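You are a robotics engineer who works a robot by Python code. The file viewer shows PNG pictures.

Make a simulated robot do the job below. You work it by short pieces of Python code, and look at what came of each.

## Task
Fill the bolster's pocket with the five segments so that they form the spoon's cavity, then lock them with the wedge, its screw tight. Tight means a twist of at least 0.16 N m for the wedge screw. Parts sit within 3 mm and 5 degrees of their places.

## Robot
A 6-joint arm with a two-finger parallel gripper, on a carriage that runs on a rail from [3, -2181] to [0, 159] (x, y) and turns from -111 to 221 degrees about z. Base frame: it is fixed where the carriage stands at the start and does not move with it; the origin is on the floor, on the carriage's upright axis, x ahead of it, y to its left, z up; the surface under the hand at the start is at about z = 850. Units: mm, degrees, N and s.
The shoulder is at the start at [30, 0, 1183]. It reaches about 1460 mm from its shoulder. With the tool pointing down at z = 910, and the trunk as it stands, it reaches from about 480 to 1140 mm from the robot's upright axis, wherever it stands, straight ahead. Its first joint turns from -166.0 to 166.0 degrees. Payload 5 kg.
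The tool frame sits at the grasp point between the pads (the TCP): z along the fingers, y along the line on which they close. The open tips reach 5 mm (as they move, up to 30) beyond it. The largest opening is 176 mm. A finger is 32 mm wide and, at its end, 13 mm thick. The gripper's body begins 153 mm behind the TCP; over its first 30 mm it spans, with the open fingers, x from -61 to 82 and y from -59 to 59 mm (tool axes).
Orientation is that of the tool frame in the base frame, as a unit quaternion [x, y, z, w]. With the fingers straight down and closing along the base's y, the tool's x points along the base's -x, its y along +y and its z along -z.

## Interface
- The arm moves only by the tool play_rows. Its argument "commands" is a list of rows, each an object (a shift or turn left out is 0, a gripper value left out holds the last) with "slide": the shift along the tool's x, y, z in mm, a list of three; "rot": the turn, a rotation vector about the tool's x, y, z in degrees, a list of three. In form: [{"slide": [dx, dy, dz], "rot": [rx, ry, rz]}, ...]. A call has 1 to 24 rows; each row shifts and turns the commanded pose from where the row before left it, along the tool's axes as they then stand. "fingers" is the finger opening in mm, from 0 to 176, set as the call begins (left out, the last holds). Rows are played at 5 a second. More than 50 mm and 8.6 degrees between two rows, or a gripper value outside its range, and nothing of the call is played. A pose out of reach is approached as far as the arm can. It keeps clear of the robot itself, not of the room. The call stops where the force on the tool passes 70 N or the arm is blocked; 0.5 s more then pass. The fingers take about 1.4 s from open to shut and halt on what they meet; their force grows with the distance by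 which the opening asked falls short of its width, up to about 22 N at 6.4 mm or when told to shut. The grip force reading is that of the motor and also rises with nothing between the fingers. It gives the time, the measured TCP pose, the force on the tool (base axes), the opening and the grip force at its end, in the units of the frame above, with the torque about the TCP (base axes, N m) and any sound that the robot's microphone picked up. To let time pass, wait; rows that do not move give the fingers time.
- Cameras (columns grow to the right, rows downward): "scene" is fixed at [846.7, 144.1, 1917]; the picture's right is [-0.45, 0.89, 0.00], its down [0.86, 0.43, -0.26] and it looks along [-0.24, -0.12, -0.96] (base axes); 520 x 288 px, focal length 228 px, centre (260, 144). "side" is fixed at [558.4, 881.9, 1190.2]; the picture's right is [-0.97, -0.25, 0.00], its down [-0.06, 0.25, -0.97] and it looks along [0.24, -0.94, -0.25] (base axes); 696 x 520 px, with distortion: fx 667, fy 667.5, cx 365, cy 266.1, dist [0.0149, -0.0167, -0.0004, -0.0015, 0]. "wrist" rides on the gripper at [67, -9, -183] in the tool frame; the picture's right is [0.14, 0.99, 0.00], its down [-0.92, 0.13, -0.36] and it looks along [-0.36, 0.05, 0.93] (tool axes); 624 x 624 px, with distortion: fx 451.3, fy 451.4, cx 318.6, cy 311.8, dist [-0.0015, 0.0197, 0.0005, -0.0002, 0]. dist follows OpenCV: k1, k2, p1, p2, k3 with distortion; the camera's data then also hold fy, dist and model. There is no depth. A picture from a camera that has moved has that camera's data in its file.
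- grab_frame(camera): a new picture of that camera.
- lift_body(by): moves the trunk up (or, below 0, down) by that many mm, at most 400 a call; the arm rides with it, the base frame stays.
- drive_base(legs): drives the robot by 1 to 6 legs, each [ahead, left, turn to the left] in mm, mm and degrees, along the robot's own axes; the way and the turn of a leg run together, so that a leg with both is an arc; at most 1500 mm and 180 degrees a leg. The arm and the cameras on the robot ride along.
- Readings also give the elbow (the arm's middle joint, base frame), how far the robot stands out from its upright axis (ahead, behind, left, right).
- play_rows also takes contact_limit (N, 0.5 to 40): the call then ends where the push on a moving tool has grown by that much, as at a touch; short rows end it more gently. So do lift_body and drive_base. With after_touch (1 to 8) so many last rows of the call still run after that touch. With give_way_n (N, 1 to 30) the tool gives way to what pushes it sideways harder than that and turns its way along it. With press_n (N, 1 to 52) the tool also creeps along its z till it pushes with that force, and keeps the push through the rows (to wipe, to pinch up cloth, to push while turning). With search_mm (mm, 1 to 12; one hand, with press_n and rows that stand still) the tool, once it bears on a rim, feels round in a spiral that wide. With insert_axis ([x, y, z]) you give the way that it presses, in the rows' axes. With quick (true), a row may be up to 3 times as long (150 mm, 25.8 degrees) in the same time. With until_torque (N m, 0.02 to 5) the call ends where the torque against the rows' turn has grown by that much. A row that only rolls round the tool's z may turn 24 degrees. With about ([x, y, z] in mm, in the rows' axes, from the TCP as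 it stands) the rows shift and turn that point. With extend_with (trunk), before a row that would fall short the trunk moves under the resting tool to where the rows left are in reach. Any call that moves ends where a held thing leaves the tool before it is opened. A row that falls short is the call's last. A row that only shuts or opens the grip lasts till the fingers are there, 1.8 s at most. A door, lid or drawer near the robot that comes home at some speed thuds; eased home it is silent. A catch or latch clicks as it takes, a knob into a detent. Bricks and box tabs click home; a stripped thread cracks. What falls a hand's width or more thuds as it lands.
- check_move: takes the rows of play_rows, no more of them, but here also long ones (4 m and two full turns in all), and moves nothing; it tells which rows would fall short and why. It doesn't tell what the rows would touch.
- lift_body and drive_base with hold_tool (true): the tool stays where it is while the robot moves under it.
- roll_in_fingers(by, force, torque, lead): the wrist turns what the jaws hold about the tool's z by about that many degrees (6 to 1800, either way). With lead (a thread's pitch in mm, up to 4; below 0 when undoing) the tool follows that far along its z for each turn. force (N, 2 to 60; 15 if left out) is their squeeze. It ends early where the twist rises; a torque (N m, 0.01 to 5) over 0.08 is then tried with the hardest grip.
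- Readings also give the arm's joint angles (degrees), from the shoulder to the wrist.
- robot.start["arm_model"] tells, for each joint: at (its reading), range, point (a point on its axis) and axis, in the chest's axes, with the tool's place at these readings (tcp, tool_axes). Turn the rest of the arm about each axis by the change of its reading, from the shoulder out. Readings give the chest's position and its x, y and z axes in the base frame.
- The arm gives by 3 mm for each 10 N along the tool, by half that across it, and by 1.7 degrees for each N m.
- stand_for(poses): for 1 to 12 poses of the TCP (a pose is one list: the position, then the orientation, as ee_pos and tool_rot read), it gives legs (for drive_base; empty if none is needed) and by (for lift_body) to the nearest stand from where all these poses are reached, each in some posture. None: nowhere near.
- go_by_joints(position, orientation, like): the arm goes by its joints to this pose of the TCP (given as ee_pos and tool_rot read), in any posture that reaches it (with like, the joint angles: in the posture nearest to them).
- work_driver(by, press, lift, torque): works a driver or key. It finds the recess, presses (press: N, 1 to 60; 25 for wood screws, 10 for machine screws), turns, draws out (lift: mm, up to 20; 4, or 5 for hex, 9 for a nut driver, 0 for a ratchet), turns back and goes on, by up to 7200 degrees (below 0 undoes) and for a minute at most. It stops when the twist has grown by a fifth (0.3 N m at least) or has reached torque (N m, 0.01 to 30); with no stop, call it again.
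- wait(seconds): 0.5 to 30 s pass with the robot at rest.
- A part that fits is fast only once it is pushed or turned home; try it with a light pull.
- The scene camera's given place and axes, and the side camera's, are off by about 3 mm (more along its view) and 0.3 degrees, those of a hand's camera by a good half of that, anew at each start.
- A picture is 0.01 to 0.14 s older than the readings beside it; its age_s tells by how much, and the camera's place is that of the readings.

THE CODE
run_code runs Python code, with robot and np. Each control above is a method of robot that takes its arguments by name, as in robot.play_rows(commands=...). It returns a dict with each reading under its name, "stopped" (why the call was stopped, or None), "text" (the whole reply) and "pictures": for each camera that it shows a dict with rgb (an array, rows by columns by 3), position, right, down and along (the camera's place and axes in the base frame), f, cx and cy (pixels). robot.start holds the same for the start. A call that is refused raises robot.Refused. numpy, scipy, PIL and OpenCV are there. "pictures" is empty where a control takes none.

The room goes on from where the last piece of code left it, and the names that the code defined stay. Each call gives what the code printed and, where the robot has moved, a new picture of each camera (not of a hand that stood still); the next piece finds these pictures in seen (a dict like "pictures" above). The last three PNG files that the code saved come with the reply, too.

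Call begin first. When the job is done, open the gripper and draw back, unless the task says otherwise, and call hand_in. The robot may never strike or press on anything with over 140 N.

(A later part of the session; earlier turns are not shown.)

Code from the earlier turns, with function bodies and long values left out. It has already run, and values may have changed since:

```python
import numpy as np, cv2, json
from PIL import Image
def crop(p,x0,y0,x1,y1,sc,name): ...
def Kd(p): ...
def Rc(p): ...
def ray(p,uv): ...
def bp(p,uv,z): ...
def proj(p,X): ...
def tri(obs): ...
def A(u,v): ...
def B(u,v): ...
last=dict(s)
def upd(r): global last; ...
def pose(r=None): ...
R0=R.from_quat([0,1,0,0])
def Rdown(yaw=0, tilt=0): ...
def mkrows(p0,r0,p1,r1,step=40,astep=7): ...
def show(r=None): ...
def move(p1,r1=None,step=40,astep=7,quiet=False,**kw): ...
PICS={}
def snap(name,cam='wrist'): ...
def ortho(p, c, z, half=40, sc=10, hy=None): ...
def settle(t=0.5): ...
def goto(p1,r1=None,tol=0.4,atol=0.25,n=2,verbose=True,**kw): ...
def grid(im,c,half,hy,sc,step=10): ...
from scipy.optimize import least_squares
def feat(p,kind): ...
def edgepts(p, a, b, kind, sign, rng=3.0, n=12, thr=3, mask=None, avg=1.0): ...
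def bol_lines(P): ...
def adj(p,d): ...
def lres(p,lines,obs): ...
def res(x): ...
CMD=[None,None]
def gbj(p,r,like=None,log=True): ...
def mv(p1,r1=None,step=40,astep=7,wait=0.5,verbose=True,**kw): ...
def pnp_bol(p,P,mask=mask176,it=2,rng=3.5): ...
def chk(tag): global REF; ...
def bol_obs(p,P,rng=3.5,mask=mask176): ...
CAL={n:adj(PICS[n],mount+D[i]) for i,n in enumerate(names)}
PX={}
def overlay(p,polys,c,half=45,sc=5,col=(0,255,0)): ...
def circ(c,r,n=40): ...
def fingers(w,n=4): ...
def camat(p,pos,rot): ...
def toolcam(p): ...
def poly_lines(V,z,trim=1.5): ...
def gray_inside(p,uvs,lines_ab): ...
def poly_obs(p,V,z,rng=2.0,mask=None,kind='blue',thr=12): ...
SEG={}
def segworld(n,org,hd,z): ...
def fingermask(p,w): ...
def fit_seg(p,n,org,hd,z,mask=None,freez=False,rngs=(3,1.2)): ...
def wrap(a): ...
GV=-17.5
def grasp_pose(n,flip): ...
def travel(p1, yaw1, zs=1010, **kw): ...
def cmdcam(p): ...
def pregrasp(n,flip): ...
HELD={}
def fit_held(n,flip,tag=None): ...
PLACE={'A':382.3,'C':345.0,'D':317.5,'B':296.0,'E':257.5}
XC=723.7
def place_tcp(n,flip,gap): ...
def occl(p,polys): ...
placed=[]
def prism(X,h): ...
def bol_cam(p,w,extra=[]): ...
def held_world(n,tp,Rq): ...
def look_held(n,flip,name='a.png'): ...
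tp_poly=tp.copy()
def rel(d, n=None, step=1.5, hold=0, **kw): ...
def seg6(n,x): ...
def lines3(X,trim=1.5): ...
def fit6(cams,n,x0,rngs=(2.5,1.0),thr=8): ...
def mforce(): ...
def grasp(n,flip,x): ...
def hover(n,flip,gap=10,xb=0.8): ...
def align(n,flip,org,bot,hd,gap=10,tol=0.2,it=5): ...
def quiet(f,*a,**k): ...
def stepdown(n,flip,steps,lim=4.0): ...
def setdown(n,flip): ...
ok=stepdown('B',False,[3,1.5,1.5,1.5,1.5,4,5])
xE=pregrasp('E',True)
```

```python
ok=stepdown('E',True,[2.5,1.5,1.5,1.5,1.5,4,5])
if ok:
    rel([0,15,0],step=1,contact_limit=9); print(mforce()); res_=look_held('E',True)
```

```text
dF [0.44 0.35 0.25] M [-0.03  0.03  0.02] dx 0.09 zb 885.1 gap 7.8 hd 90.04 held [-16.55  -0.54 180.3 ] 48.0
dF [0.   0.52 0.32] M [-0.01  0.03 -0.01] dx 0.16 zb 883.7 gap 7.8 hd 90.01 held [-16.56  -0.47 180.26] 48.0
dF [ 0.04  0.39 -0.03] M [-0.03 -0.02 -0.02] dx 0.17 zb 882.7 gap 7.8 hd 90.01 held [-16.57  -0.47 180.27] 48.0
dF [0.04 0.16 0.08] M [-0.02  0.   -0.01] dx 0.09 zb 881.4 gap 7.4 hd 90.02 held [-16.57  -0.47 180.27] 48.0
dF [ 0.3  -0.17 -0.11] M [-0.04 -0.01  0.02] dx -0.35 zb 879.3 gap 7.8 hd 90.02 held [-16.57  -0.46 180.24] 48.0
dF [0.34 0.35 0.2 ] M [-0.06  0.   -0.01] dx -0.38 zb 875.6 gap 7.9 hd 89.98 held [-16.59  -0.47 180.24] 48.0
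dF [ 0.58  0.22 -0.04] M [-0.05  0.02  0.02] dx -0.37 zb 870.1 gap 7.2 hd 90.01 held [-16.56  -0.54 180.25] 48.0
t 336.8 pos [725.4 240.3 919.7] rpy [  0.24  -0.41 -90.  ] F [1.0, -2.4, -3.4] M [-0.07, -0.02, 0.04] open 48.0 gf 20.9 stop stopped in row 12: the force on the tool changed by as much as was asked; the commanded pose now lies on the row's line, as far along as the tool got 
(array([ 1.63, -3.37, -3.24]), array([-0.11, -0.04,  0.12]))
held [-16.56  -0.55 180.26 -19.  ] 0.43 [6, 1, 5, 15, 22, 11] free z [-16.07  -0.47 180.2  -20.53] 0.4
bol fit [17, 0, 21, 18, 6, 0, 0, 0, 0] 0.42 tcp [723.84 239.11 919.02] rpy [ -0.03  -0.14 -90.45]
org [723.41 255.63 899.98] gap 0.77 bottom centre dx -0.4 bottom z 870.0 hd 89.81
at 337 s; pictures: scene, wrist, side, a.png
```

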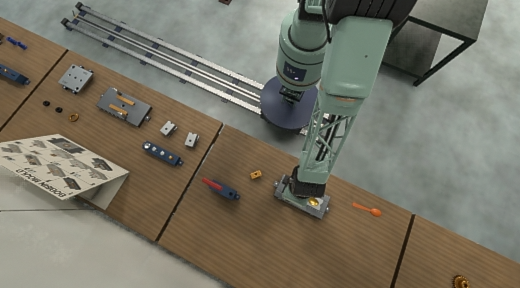

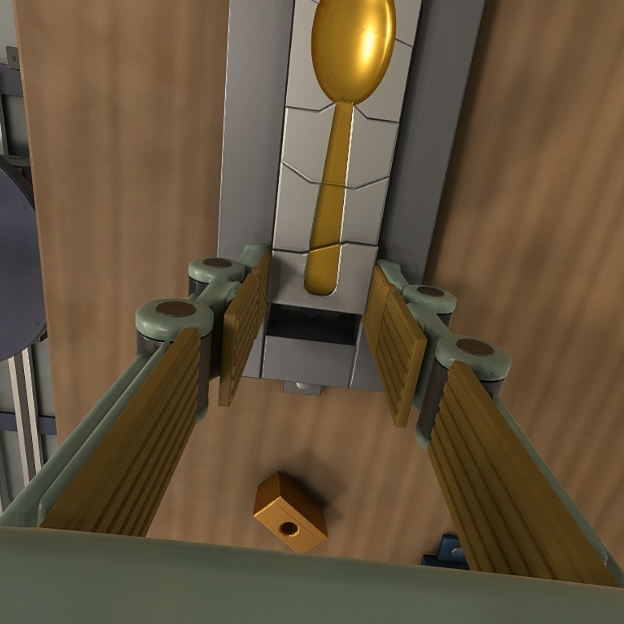

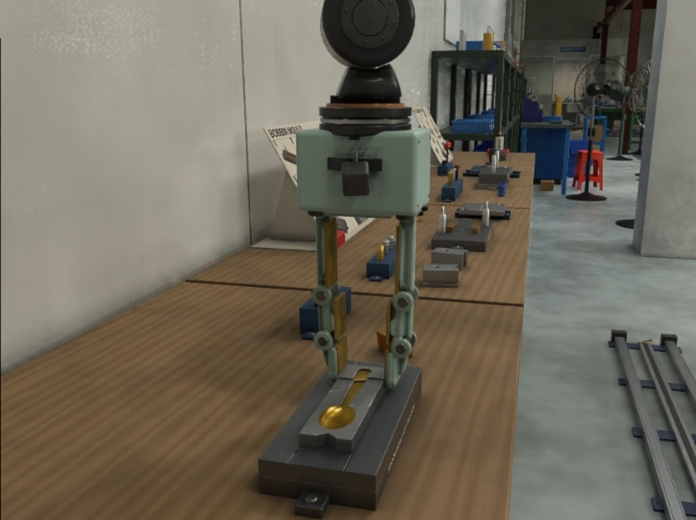

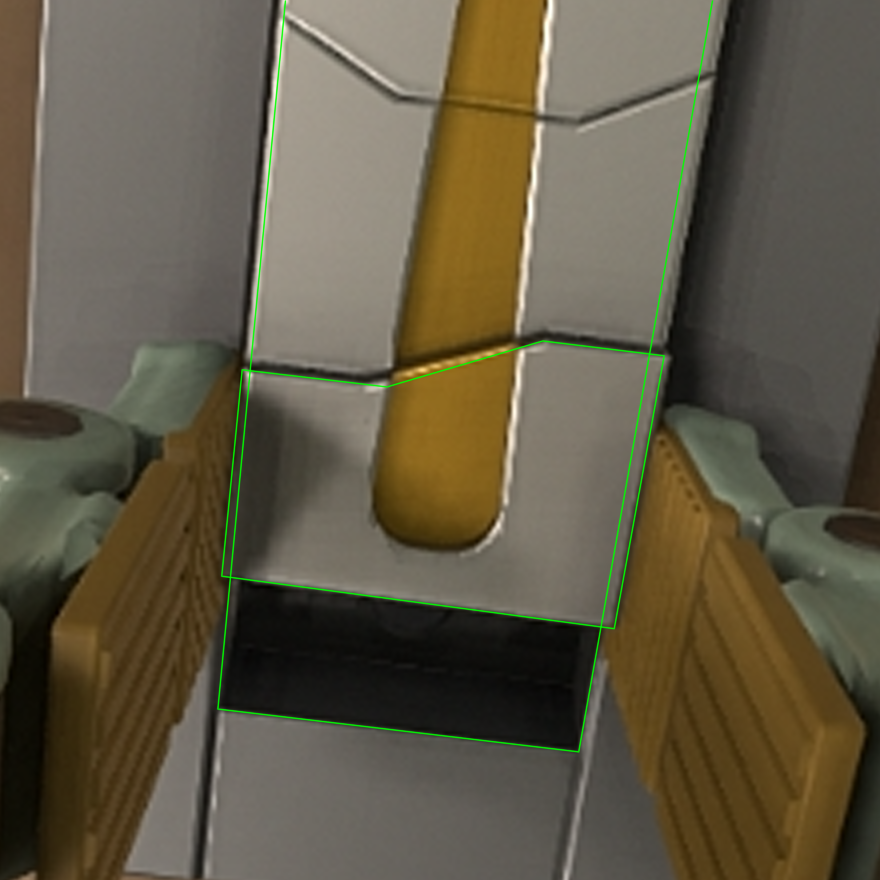

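```python
rel([0,0,-4.5],step=1,contact_limit=5)
rel([0,6,0],step=1,contact_limit=8); print(mforce()); r=look_held('E',True,'b.png')
rel([0,-0.7,0])
fingers(62,4);show()
rel([0,0,40],step=10)
placed.append('E')
fingers(176,6)
travel([790,280,935],0,zs=965)
p=snap('row1');q,_,_=bol_cam(p,176); CAL['row1']=q
Image.fromarray(grid(ortho(q,(723.7,295),897.8,40,7,105),(723.7,295),40,105,7)).save('a.png')
travel([790,235,935],0,zs=935)
p=snap('row2');q,_,_=bol_cam(p,176); CAL['row2']=q
Image.fromarray(np.hstack([grid(ortho(q,(723.7,225),z,35,10,30),(723.7,225),35,30,10) for z in (897.8,868)])).save('b.png')
```

```text
t 339.2 pos [724.  240.9 917.3] rpy [  0.08  -0.08 -90.49] F [1.8, -4.0, -3.5] M [-0.11, -0.07, 0.12] open 48.0 gf 21.3 stop stopped in row 5: the force on the tool changed by as much as was asked; the commanded pose now lies on the row's line, as far along as the tool got 
t 340.7 pos [724.  241.1 917.4] rpy [ -0.08  -0.24 -90.49] F [1.4, -4.9, -3.3] M [-0.09, -0.01, 0.07] open 48.0 gf 21.3 stop stopped in row 5: the force on the tool changed by as much as was asked; the commanded pose now lies on the row's line, as far along as the tool got 
(array([ 1.15, -2.68, -3.21]), array([-0.04, -0.04,  0.04]))
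held [-16.44  -0.56 180.36 -19.  ] 0.41 [6, 1, 5, 15, 22, 11] free z [-15.69  -0.44 180.29 -21.27] 0.39
bol fit [17, 0, 20, 19, 6, 0, 0, 0, 0] 0.58 tcp [723.74 239.38 916.27] rpy [ -0.04  -0.17 -90.35]
org [723.27 255.76 897.22] gap 0.64 bottom centre dx -0.53 bottom z 867.3 hd 90.02
t 341.8 pos [723.9 241.  917.4] rpy [  0.08  -0.08 -90.49] F [0.5, -0.7, -4.1] M [-0.04, -0.02, 0.03] open 48.0 gf 21.7 stop None 
t 343.0 pos [724.  240.9 917.3] rpy [  0.    -0.16 -90.49] F [-0.6, -0.2, -0.5] M [0.0, -0.03, -0.01] open 62.3 gf 0.1 stop None 
t 344.3 pos [725.1 241.9 955. ] rpy [  0.08  -0.08 -90.49] F [-0.3, 1.2, -1.0] M [-0.02, 0.04, 0.0] open 62.3 gf 0.0 stop None 
t 352.5 pos [788.9 280.2 935.3] rpy [-0.11  0.11  0.11] F [-0.2, 0.1, 1.2] M [0.0, -0.04, 0.02] open 175.9 gf 0.1 stop None 
bol fit [28, 25, 35, 32, 6, 0, 0, 0, 0] 0.54 tcp [788.87 280.35 934.93] rpy [-0.11  0.1   0.17]
t 354.4 pos [790.5 236.  935.2] rpy [-0.11  0.23  0.11] F [0.6, -0.9, 0.0] M [0.0, -0.01, 0.01] open 175.9 gf 0.2 stop None 
bol fit [28, 0, 36, 32, 6, 0, 0, 0, 0] 0.49 tcp [789.14 235.49 935.45] rpy [-0.02  0.13  0.18]
at 354 s; pictures: scene, wrist, side, a.png, b.png
```

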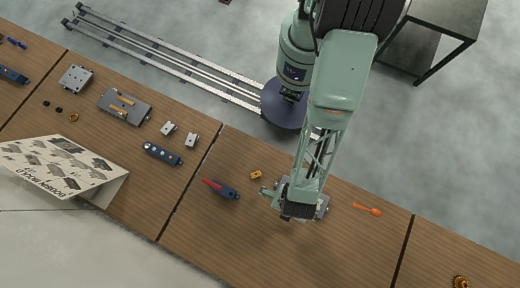

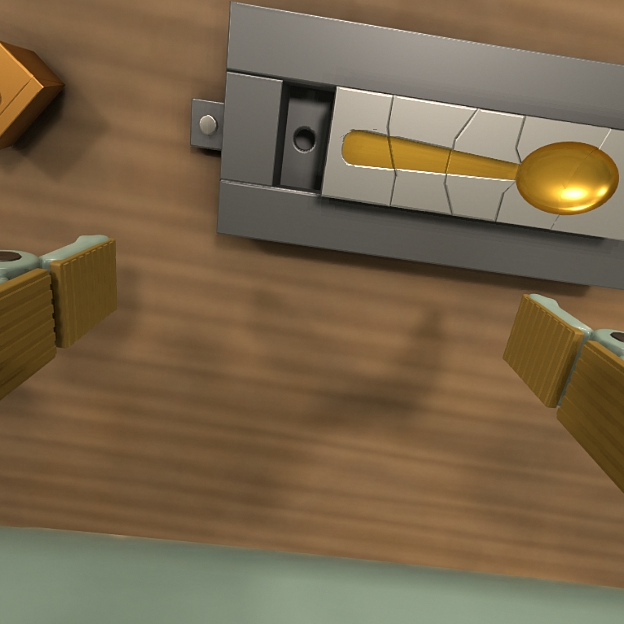

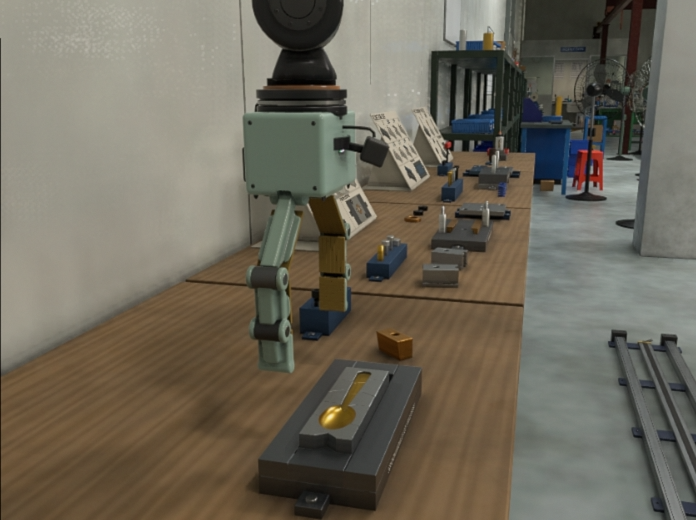

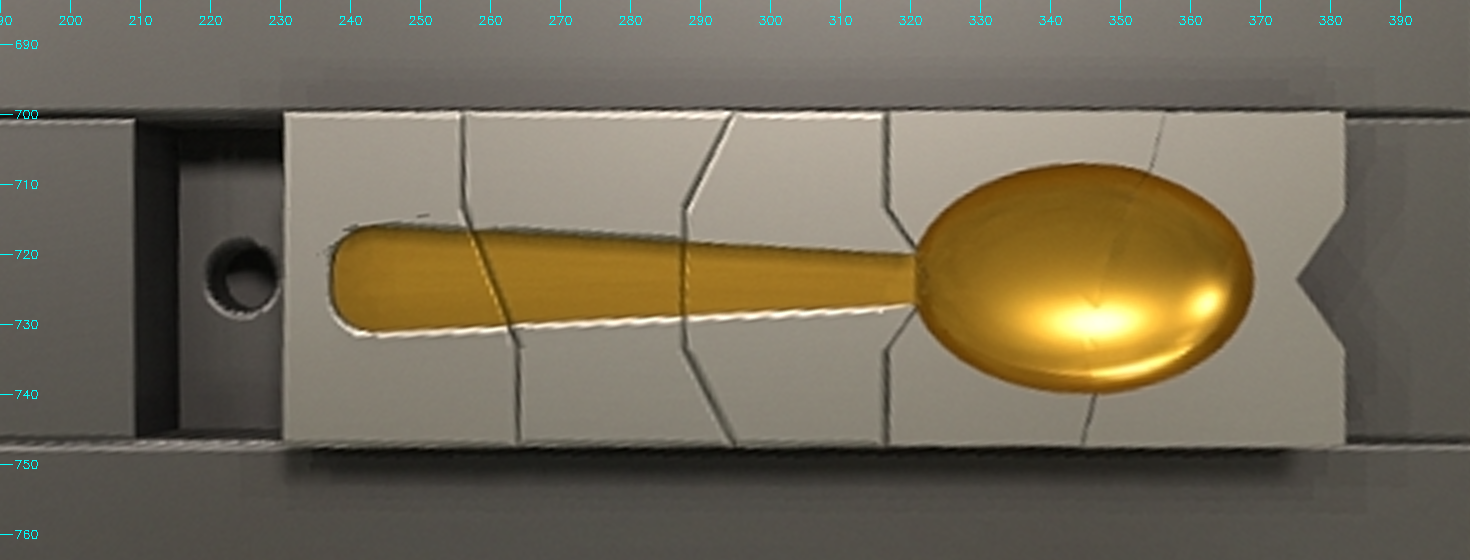

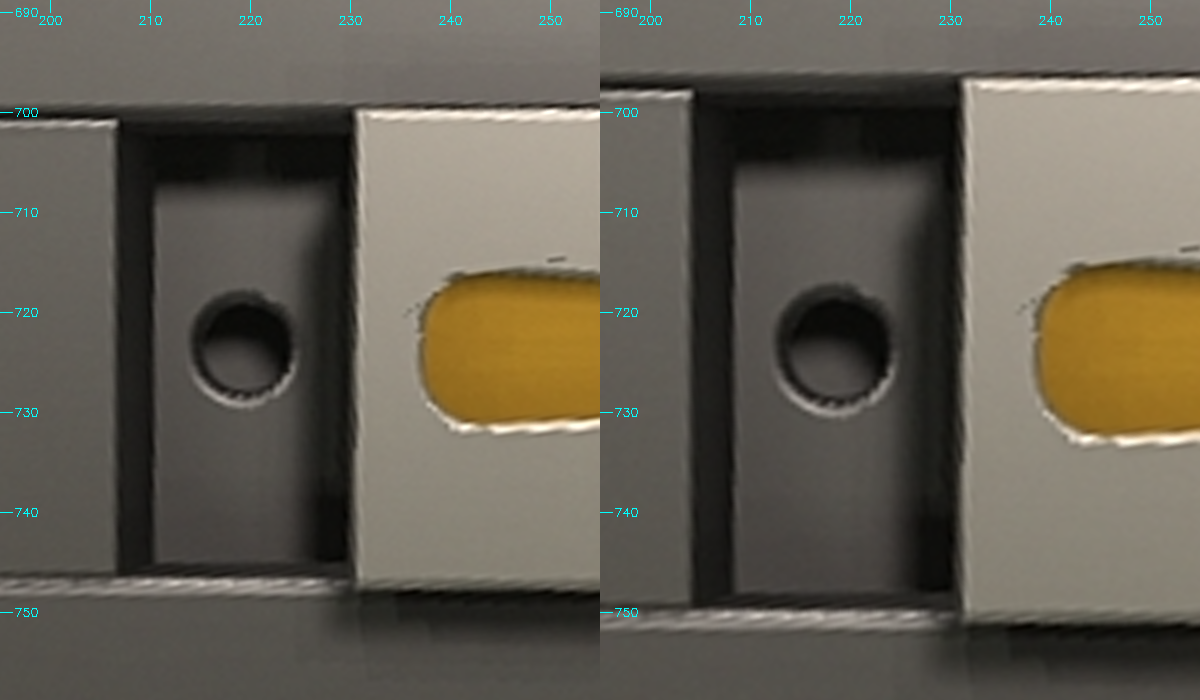

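```python
def view(name,p,yaw,tilt=0,zs=1020,w=None):
    kw={} if w is None else {'fingers':w}
    travel([p[0],p[1],max(p[2],zs)] if tilt else p,yaw,zs=zs,**kw)
    if tilt:
        mv([p[0],p[1],max(p[2],zs)],Rdown(yaw,tilt),verbose=False,wait=0);gbj(p,Rdown(yaw,tilt));settle();show()
    pp=snap(name);CAL[name]=cmdcam(pp);return CAL[name]
Wc=np.array([727,61.])
def hv(h): return np.array([np.cos(np.radians(h)),np.sin(np.radians(h))])
fingers(70,5)
# along the wedge's length (end face), then from its flat and sloped sides
view('w1',np.r_[Wc-hv(-42.4)*70,935],-42.4,zs=960)
view('w2',np.r_[Wc-hv(47.6)*60,925],47.6,zs=960)
view('w3',np.r_[Wc+hv(47.6)*45,925],47.6,zs=930)
X=bp(CAL['topW'],PX['W'],881)
Image.fromarray(np.hstack([overlay(CAL[v],[X],X.mean(0)-[0,0,12],70,4) for v in ('w1','w2','w3')])).save('a.png')
```

```text
t 360.9 pos [674.7 108.4 935.1] rpy [  0.08  -0.21 -42.2 ] F [1.3, -0.4, -0.8] M [0.01, 0.0, 0.01] open 70.0 gf 0.0 stop None 
t 366.4 pos [687.   17.6 924.8] rpy [-0.21  0.09 47.65] F [0.3, 0.8, 0.6] M [-0.01, 0.03, 0.02] open 70.0 gf 0.2 stop None 
t 369.6 pos [756.9  95.1 925.3] rpy [-0.05 -0.1  47.65] F [0.6, -0.5, 0.4] M [0.0, 0.0, 0.03] open 70.0 gf 0.1 stop None
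at 370 s; pictures: scene, wrist, side, a.png
```

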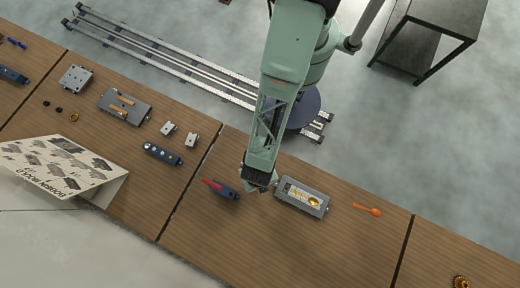

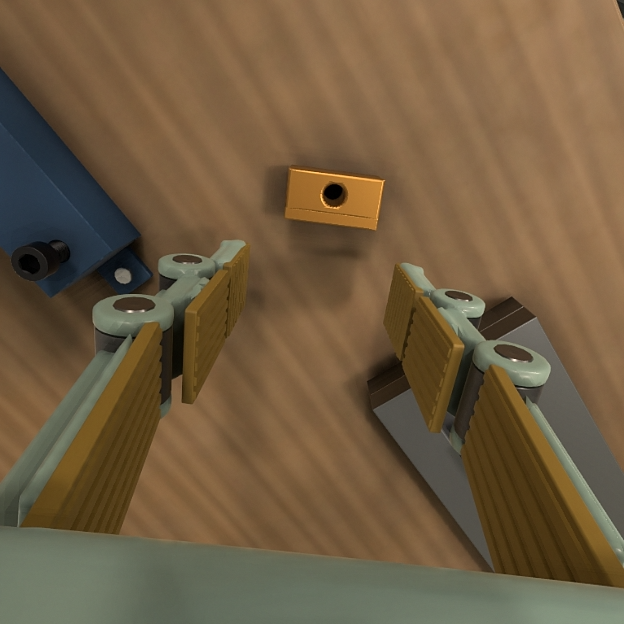

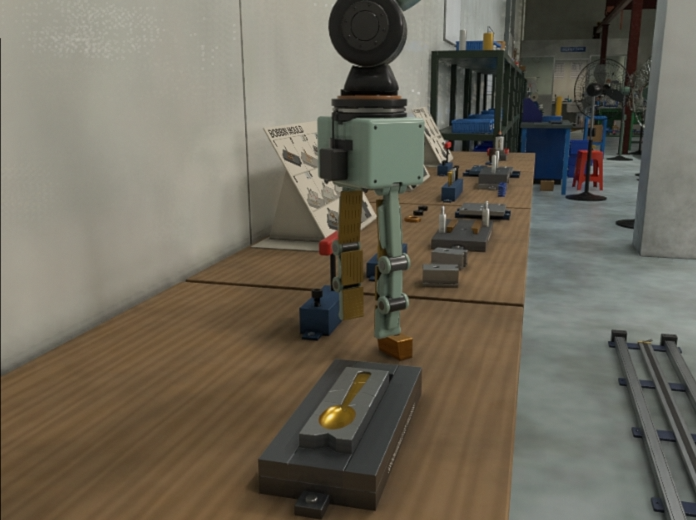

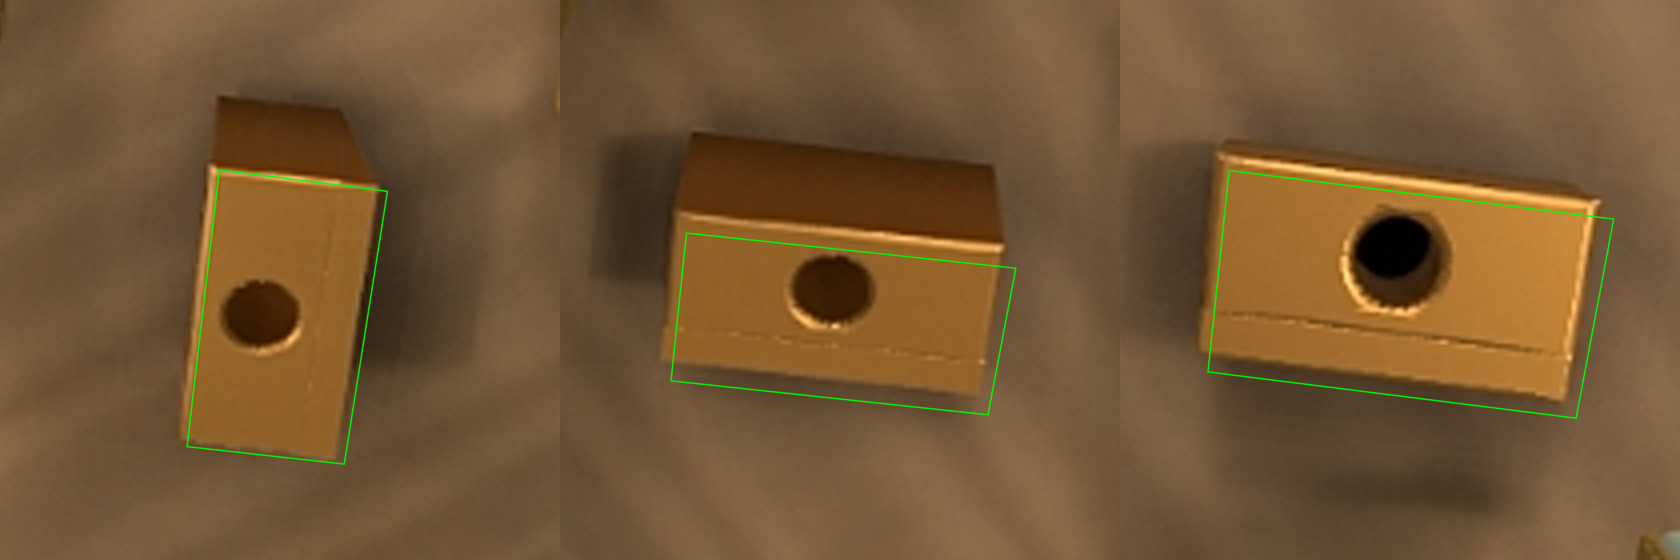

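```python
def unov(p,c,half,sc,pts,xoff=0):
    uv=proj(p,c)[0]; x0,y0=int(uv[0]-half),int(uv[1]-half)
    pts=np.array(pts,float)-[xoff,0]
    return (pts+.5)/sc+[x0-.5,y0-.5]
cc=X.mean(0)-[0,0,12]
# wedge local: v toward the flat face (v=0 on it), u right of v
def wedge_pts(x):
    ox,oy,hd,zt,L,wt,wb,hh,hv_=x
    v=hv(hd);u=np.array([v[1],-v[0]]);o=np.array([ox,oy])
    f=lambda a,b,z:np.r_[o+a*u+b*v,z]
    return {'tFR':f(L/2,0,zt),'tFL':f(-L/2,0,zt),'tSR':f(L/2,-wt,zt),'tSL':f(-L/2,-wt,zt),'bFR':f(L/2,0,zt-hh),'bFL':f(-L/2,0,zt-hh),'bSR':f(L/2,-wb,zt-hh),'bSL':f(-L/2,-wb,zt-hh),'hole':f(0,-hv_,zt)}
# v heading -132.4 ; u heading 137.6 (toward the w1 camera)
WO={'w1':dict(zip(['tFR','tSR','tSL','tFL','bFR','bSR','hole'],unov(CAL['w1'],cc,70,4,[(211,164),(381,185),(341,459),(179,439),(217,96),(342,109),(261,317)]))),
    'w2':dict(zip(['tFL','tFR','tSR','tSL','bFL','bFR','hole'],unov(CAL['w2'],cc,70,4,[(677,210),(1005,244),(981,396),(661,360),(692,132),(994,166),(831,292)],560))),
    'w3':dict(zip(['tFL','tFR','tSR','tSL','hole'],unov(CAL['w3'],cc,70,4,[(1218,152),(1600,200),(1565,402),(1198,350),(1396,260)],1120))),
    'topW':dict(zip(['tFR','tSR','tSL','tFL'],PX['W']))}
c4=bp(CAL['topW'],PX['W'],878).mean(0)-[0,0,10]
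WO['cal3']=dict(zip(['tFR','tSR','tSL','bFR','bSR'],unov(CAL['cal3'],c4,50,4,[(455,144),(602,119),(692,343),(521,45),(628,28)],400)))
WO['cal4']=dict(zip(['tFR','tSR','tSL','tFL','bFR','bSR'],unov(CAL['cal4'],c4,50,4,[(872,270),(926,162),(1168,234),(1105,338),(839,165),(882,86)],800)))
vs=list(WO)
def f(x):
    Pw=wedge_pts(x[:9]);r=[]
    for i,v in enumerate(vs):
        d=x[9+3*i:12+3*i];c=adj(CAL[v],np.r_[d,0,0,0])
        r+=[(proj(c,Pw[k])[0]-uv)/0.4 for k,uv in WO[v].items()]+[d/(0.3 if v[0]=='c' else 0.8)]
    return np.concatenate(r)
oo=least_squares(f,np.r_[719,53,-132.4,877,47.5,24.5,19,27,10,np.zeros(3*len(vs))])
print(oo.x[:9],np.std(oo.fun));print(oo.x[9:].reshape(-1,3)); print(np.sqrt(np.diag(np.linalg.inv(oo.jac.T@oo.jac)))[:9])
WX=oo.x[:9]
```

```text
[ 720.     57.97 -131.57  877.88   47.53   25.08   19.84   26.98   10.32] 0.8338614500238845
[[-0.31 -0.15  0.35]
 [ 0.78  0.33  0.43]
 [ 0.7   0.62 -0.47]
 [-1.48 -0.65  0.05]
 [-0.02  0.14 -0.  ]
 [ 0.05 -0.18 -0.06]]
[0.21 0.38 0.1  0.46 0.13 0.11 0.2  0.22 0.15]
at 370 s; pictures: none, as the robot has not moved
```

```python
SEG['W']=dict(loc=np.array([[23.76,0],[23.76,-25.08],[-23.76,-25.08],[-23.76,0]]),org=WX[:2].copy(),hd=WX[2])
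ZW=877.9
def fit_seg(p,n,org,hd,z,mask=None,freez=False,rngs=(3,1.2)):
    x=np.array([org[0],org[1],hd,z],float)
    for rng in rngs:
        ob=poly_obs(p,segworld(n,x[:2],x[2],0),x[3],rng=rng,mask=mask,kind='lum' if n=='W' else 'blue',thr=8 if n=='W' else 12)
        x0=x.copy()
        f=lambda y:np.r_[lres(p,poly_lines(segworld(n,y[:2],y[2],0),y[3]),ob),(y[3]-z)*(0.1 if freez else 50),(y[:3]-x0[:3])*0.05]
        oo=least_squares(f,x,loss='soft_l1',f_scale=0.4);x=oo.x
    return x,np.std(oo.fun),[len(e) for e in ob]
S=SEG['W'];g=np.r_[S['org']-17*hv(S['hd']),ZW-9.5+30];yaw=wrap(S['hd']+180)
travel(g+[0,0,25],yaw,zs=930)
p=cmdcam(snap('preW'))
xW,rms,cnt=fit_seg(p,'W',S['org'],S['hd'],ZW,fingermask(p,70));print(xW,rms,cnt)
X=segworld('W',xW[:2],xW[2],xW[3])
Image.fromarray(overlay(p,[X,circ(np.r_[xW[:2]-10.3*hv(xW[2]),ZW],6)],X.mean(0),100,4)).save('a.png')
```

```text
t 372.1 pos [730.7  70.4 923.5] rpy [-0.15 -0.06 48.41] F [-1.1, -0.3, -0.6] M [0.06, -0.03, -0.03] open 70.0 gf 0.2 stop None 
[ 720.81   57.14 -131.34  877.9 ] 0.2977154367262977 [2, 22, 11, 22]
at 372 s; pictures: scene, wrist, side, a.png
```

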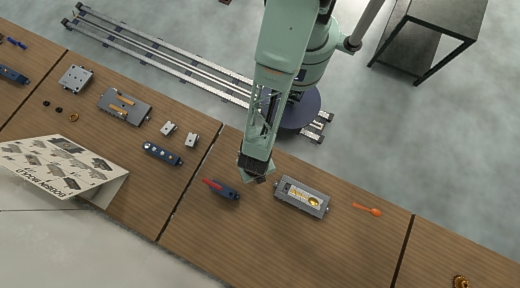

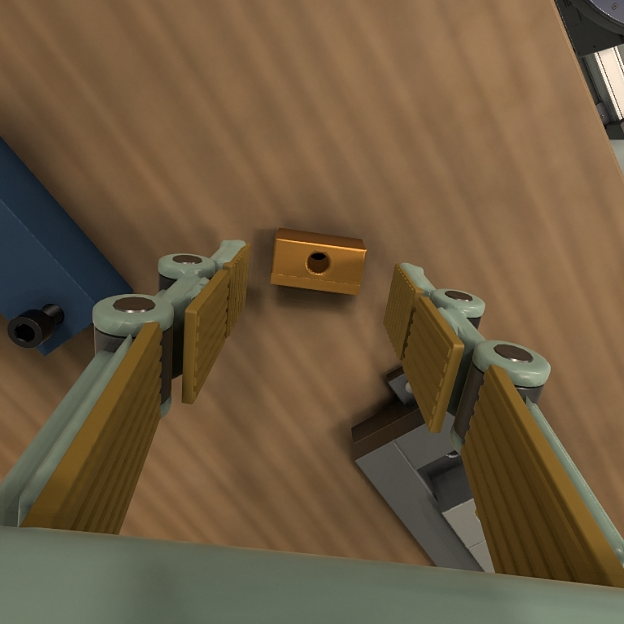

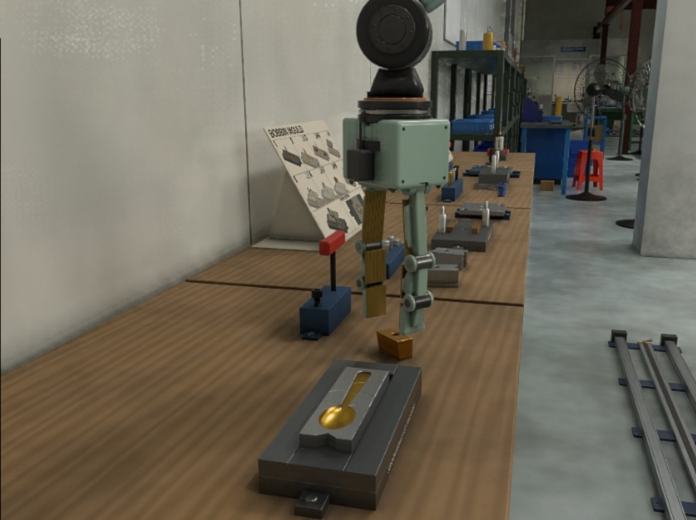

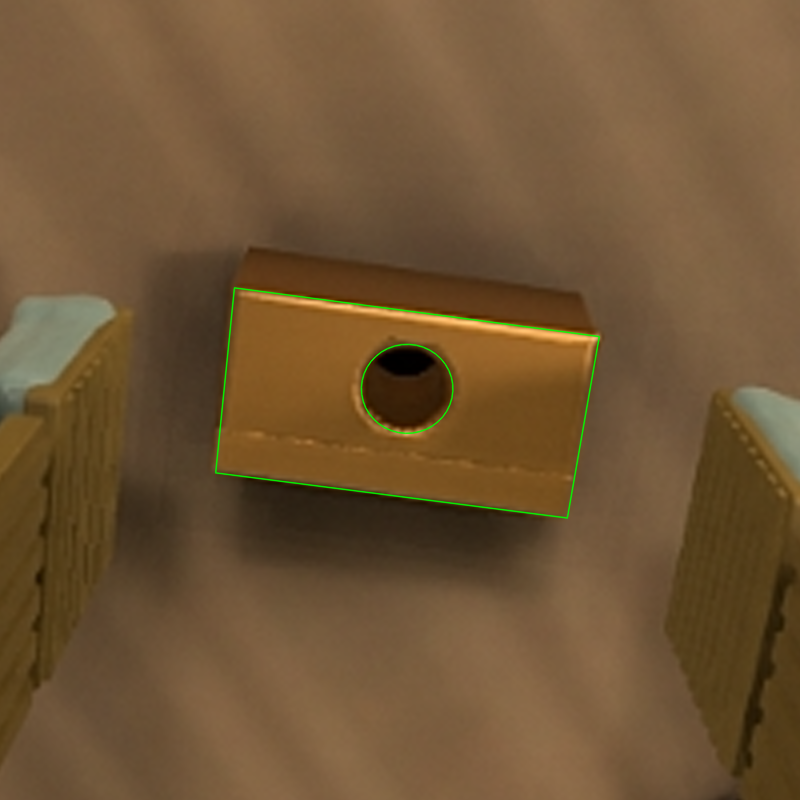

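```python
TOPO={'W':-20.5};HGT={'W':28}
def fit_held(n,flip,tag=None):
    p=snap(tag or 'held'+n); c=camat(p,[0,0,0],Rdown(0));zt=TOPO.get(n,-19)
    org=[GV if flip else -GV,0]; hd=180 if flip else 0
    if n in HELD and n=='W': org=HELD[n][:2]
    x,rms,cnt=fit_seg(c,n,org,hd,zt,None,freez=False,rngs=(2.0,1.0))
    print('held',x,round(rms,2),cnt)
    HELD[n]=x
    X=segworld(n,x[:2],x[2],x[3])
    return overlay(c,[X],X.mean(0),80,5)
def look_held(n,flip,name='a.png'):
    im=fit_held(n,flip,'tmp');p=PICS['tmp'];zt=TOPO.get(n,-19);hh=HGT.get(n,30)
    q,tp,Rq=bol_cam(p,48,[prism(held_world(n,*CMD),hh)])
    M=Rq*R0.inv()
    org=tp+M.apply([HELD[n][0],HELD[n][1],zt]); bot=tp+M.apply([HELD[n][0]*0.3,HELD[n][1],zt-hh])
    hd=wrap(M.as_euler('xyz',degrees=True)[2]+HELD[n][2])
    print('org',org,'gap',round(PLACE[n]-org[1],2),'bottom centre dx',round(bot[0]-XC,2),'bottom z',round(bot[2],1),'hd',round(hd,2))
    X=held_world(n,tp,Rq)
    Image.fromarray(overlay(q,[X,tp_poly],X.mean(0),110,4)).save(name)
    return org,bot,hd
PLACE['W']=230.5
g=np.r_[xW[:2]-17.2*hv(xW[2]),ZW-9.5+30];yaw=wrap(xW[2]+180)
gbj(g,Rdown(yaw));settle();show()
fingers(52,3);fingers(0,5);show()
rel([0,0,50],step=10);settle()
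Image.fromarray(fit_held('W',True)).save('b.png')
if last['opening']>40:
    t,yaw=place_tcp('W',True,1.7);t[2]=952;t[0]+=0.5
    travel(t,yaw,zs=975)
    res_=look_held('W',True)
```

```text
t 373.5 pos [731.3  70.7 897. ] rpy [ 0.05  0.1  48.77] F [-0.7, -0.7, 1.2] M [0.0, -0.02, 0.02] open 70.0 gf 0.0 stop None 
t 376.3 pos [731.2  71.1 896.9] rpy [ 0.05  0.1  48.77] F [-0.8, 0.1, 0.5] M [0.01, 0.01, 0.03] open 48.0 gf 21.8 stop None 
t 377.8 pos [732.6  69.2 947.9] rpy [ 0.1  -0.05 48.77] F [-0.1, 0.5, -2.7] M [0.05, -0.02, 0.02] open 48.0 gf 22.0 stop None 
held [-16.88  -0.29 180.25 -20.5 ] 0.58 [11, 1, 9, 22]
t 386.1 pos [724.7 212.3 950.9] rpy [  0.     0.32 -89.84] F [0.5, -0.3, -2.9] M [0.01, 0.0, -0.01] open 48.0 gf 22.0 stop None 
held [-16.9   -0.64 180.49 -20.5 ] 0.54 [11, 19, 10, 22]
bol fit [21, 0, 23, 13, 0, 0, 0, 0, 0] 0.54 tcp [723.54 211.22 952.25] rpy [ -0.06   0.15 -89.73]
org [722.8  228.17 931.79] gap 2.33 bottom centre dx -0.88 bottom z 903.8 hd 90.75
at 386 s; pictures: scene, wrist, side, b.png, a.png
```

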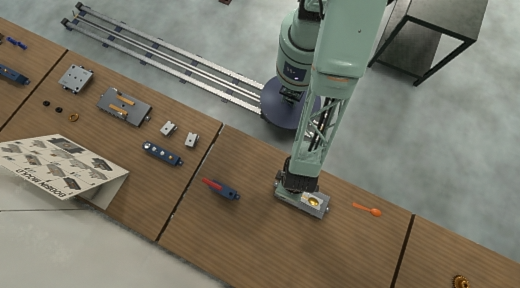

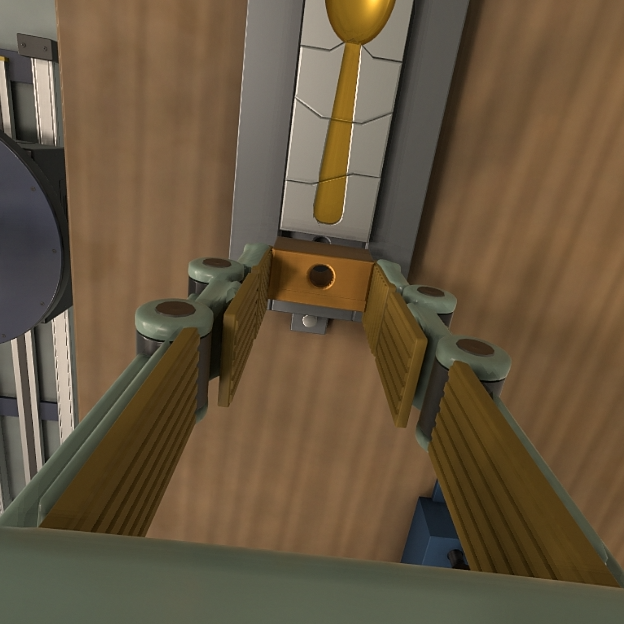

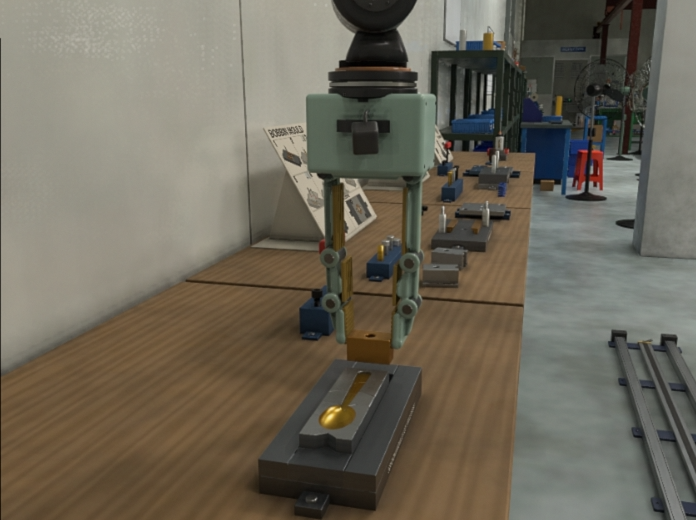

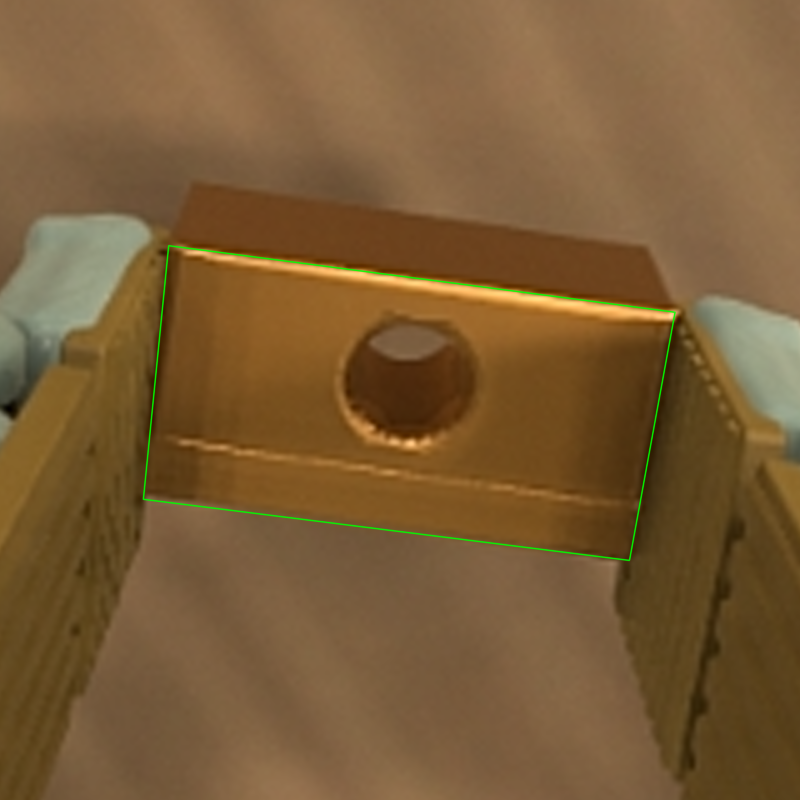

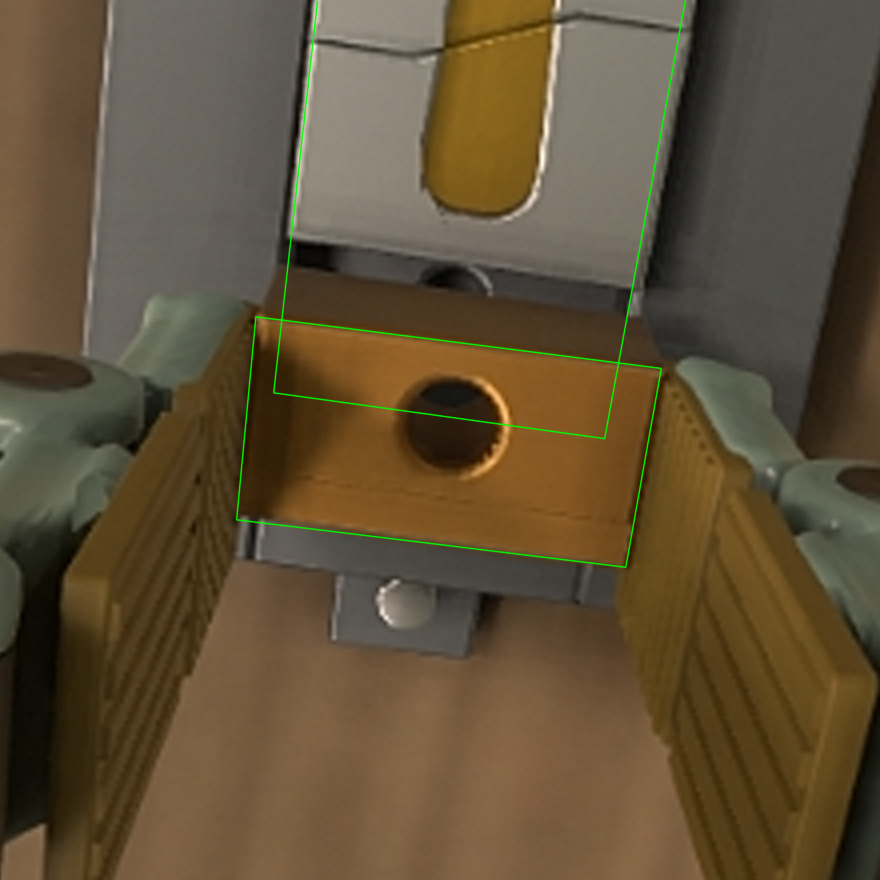

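```python
_fit_held=fit_held
def fit_held(n,flip,tag=None):
    im=_fit_held(n,flip,tag)
    if n=='W': HELD['W'][1]=-0.2;HELD['W'][2]=180.15
    return im
gbj(CMD[0]+[0.2,0.3,0],Rdown(-90.2));settle()
ok=stepdown('W',True,[3,3,4,5.5])
```

```text
dF [-0.1   0.22  0.53] M [-0.02  0.   -0.02] dx -0.20 zb 899.8 gap 1.8 hd 89.97 held [-16.91  -0.2  180.15] 48.0
dF [-0.12  0.26  0.17] M [0.03 0.01 0.02] dx 0.07 zb 896.8 gap 2.1 hd 89.96 held [-16.92  -0.2  180.15] 48.0
dF [-0.39  0.05  0.1 ] M [-0.01 -0.03  0.01] dx 0.22 zb 893.5 gap 2.0 hd 89.95 held [-16.94  -0.2  180.15] 48.0
dF [-0.15  0.32  0.26] M [-0.02  0.02  0.  ] dx -0.97 zb 887.4 gap 1.5 hd 89.96 held [-16.95  -0.2  180.15] 48.0
at 395 s; pictures: scene, wrist, side, a.png
```

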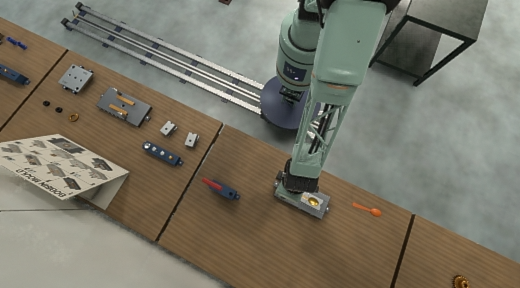

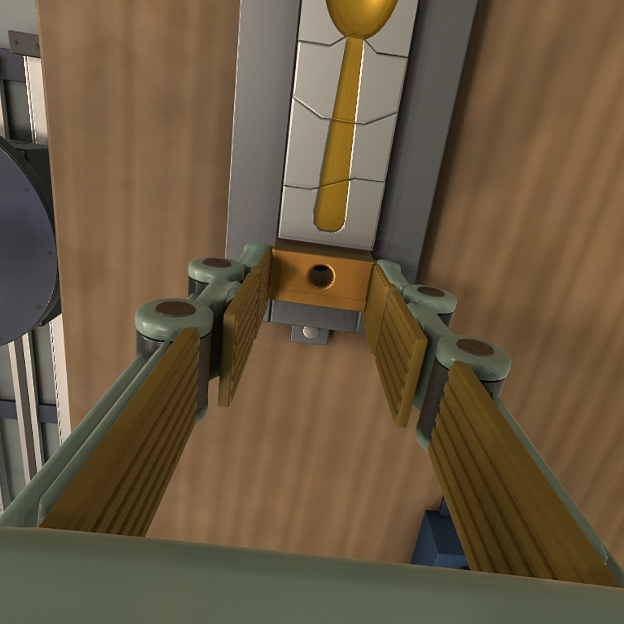

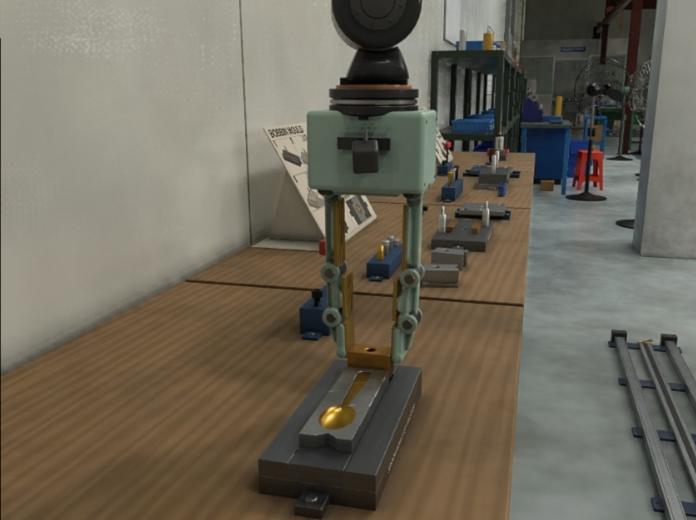

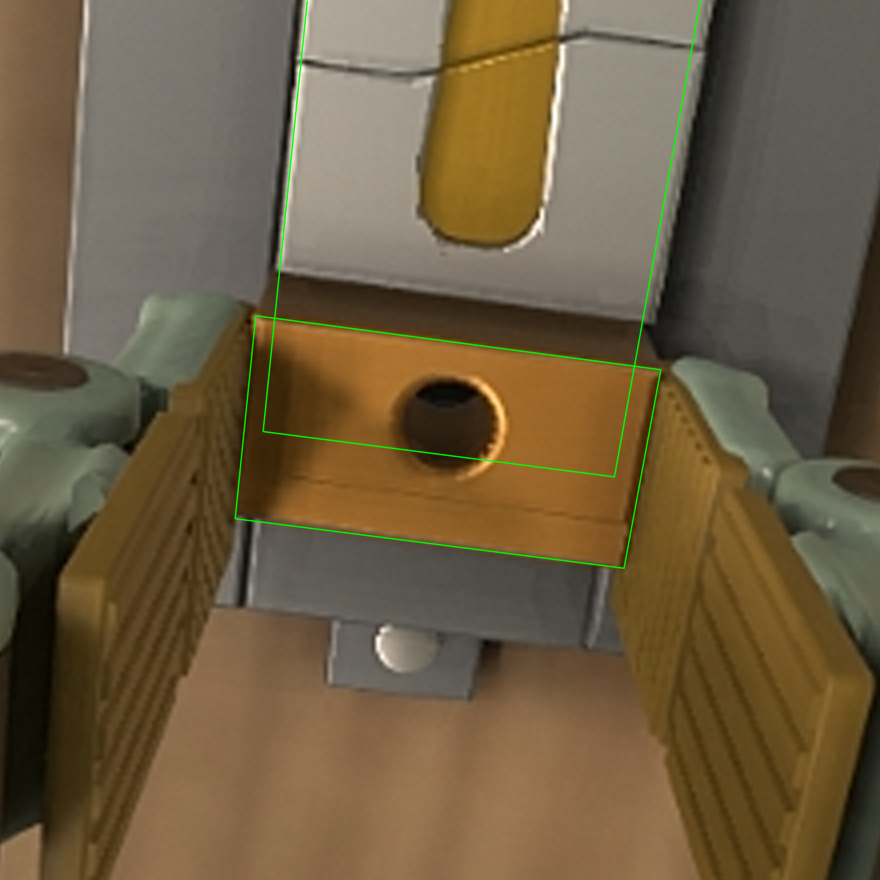

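```python
quiet(rel,[0.5,0,0])
ok=stepdown('W',True,[2.5,1.5,1.5,1.5,1.5,3,3,2,1.5,1.5,1,1])
```

```text
dF [-0.05 -0.08 -0.44] M [-0.01 -0.02  0.02] dx 0.65 zb 884.7 gap 1.8 hd 89.97 held [-16.96  -0.2  180.15] 48.0
dF [-0.01  0.76 -0.28] M [-0.02 -0.01  0.01] dx 0.63 zb 883.9 gap 1.7 hd 89.96 held [-16.98  -0.2  180.15] 48.0
dF [-1.15  0.49  1.73] M [ 0.   -0.01  0.01] dx 0.51 zb 882.8 gap 1.6 hd 90.00 held [-16.97  -0.2  180.15] 48.0
dF [-1.43  0.17 -0.4 ] M [-0.03  0.02  0.03] dx 0.20 zb 880.8 gap 1.9 hd 89.97 held [-17.01  -0.2  180.15] 48.0
dF [-0.05 -0.19  0.08] M [ 0.    0.02 -0.02] dx 0.21 zb 879.3 gap 1.9 hd 89.98 held [-17.02  -0.2  180.15] 48.0
dF [-0.61  0.37 -0.12] M [0.02 0.05 0.  ] dx 0.18 zb 876.3 gap 1.8 hd 89.95 held [-17.04  -0.2  180.15] 48.0
dF [-0.48  0.04 -0.04] M [ 0.02  0.01 -0.01] dx 0.17 zb 873.4 gap 1.8 hd 89.96 held [-17.01  -0.2  180.15] 48.0
dF [0.52 0.05 0.24] M [ 0.   -0.01 -0.03] dx -0.11 zb 871.2 gap 2.1 hd 89.98 held [-16.94  -0.2  180.15] 48.0
dF [0.13 0.04 0.01] M [-0.05  0.    0.01] dx -0.11 zb 869.4 gap 2.1 hd 89.95 held [-16.88  -0.2  180.15] 48.0
dF [0.32 0.03 0.03] M [-0.01  0.02 -0.02] dx 0.09 zb 867.9 gap 2.1 hd 89.95 held [-16.83  -0.2  180.15] 48.0
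dF [-0.35  0.06  2.35] M [ 0.02  0.02 -0.02] dx 0.04 zb 867.7 gap 2.1 hd 89.99 held [-16.83  -0.2  180.15] 48.0
dF [ 0.11 -0.31  5.36] M [0.01 0.09 0.01] dx 0.08 zb 867.7 gap 2.0 hd 89.98 held [-16.83  -0.2  180.15] 48.0
at 411 s; pictures: scene, wrist, side, a.png
```

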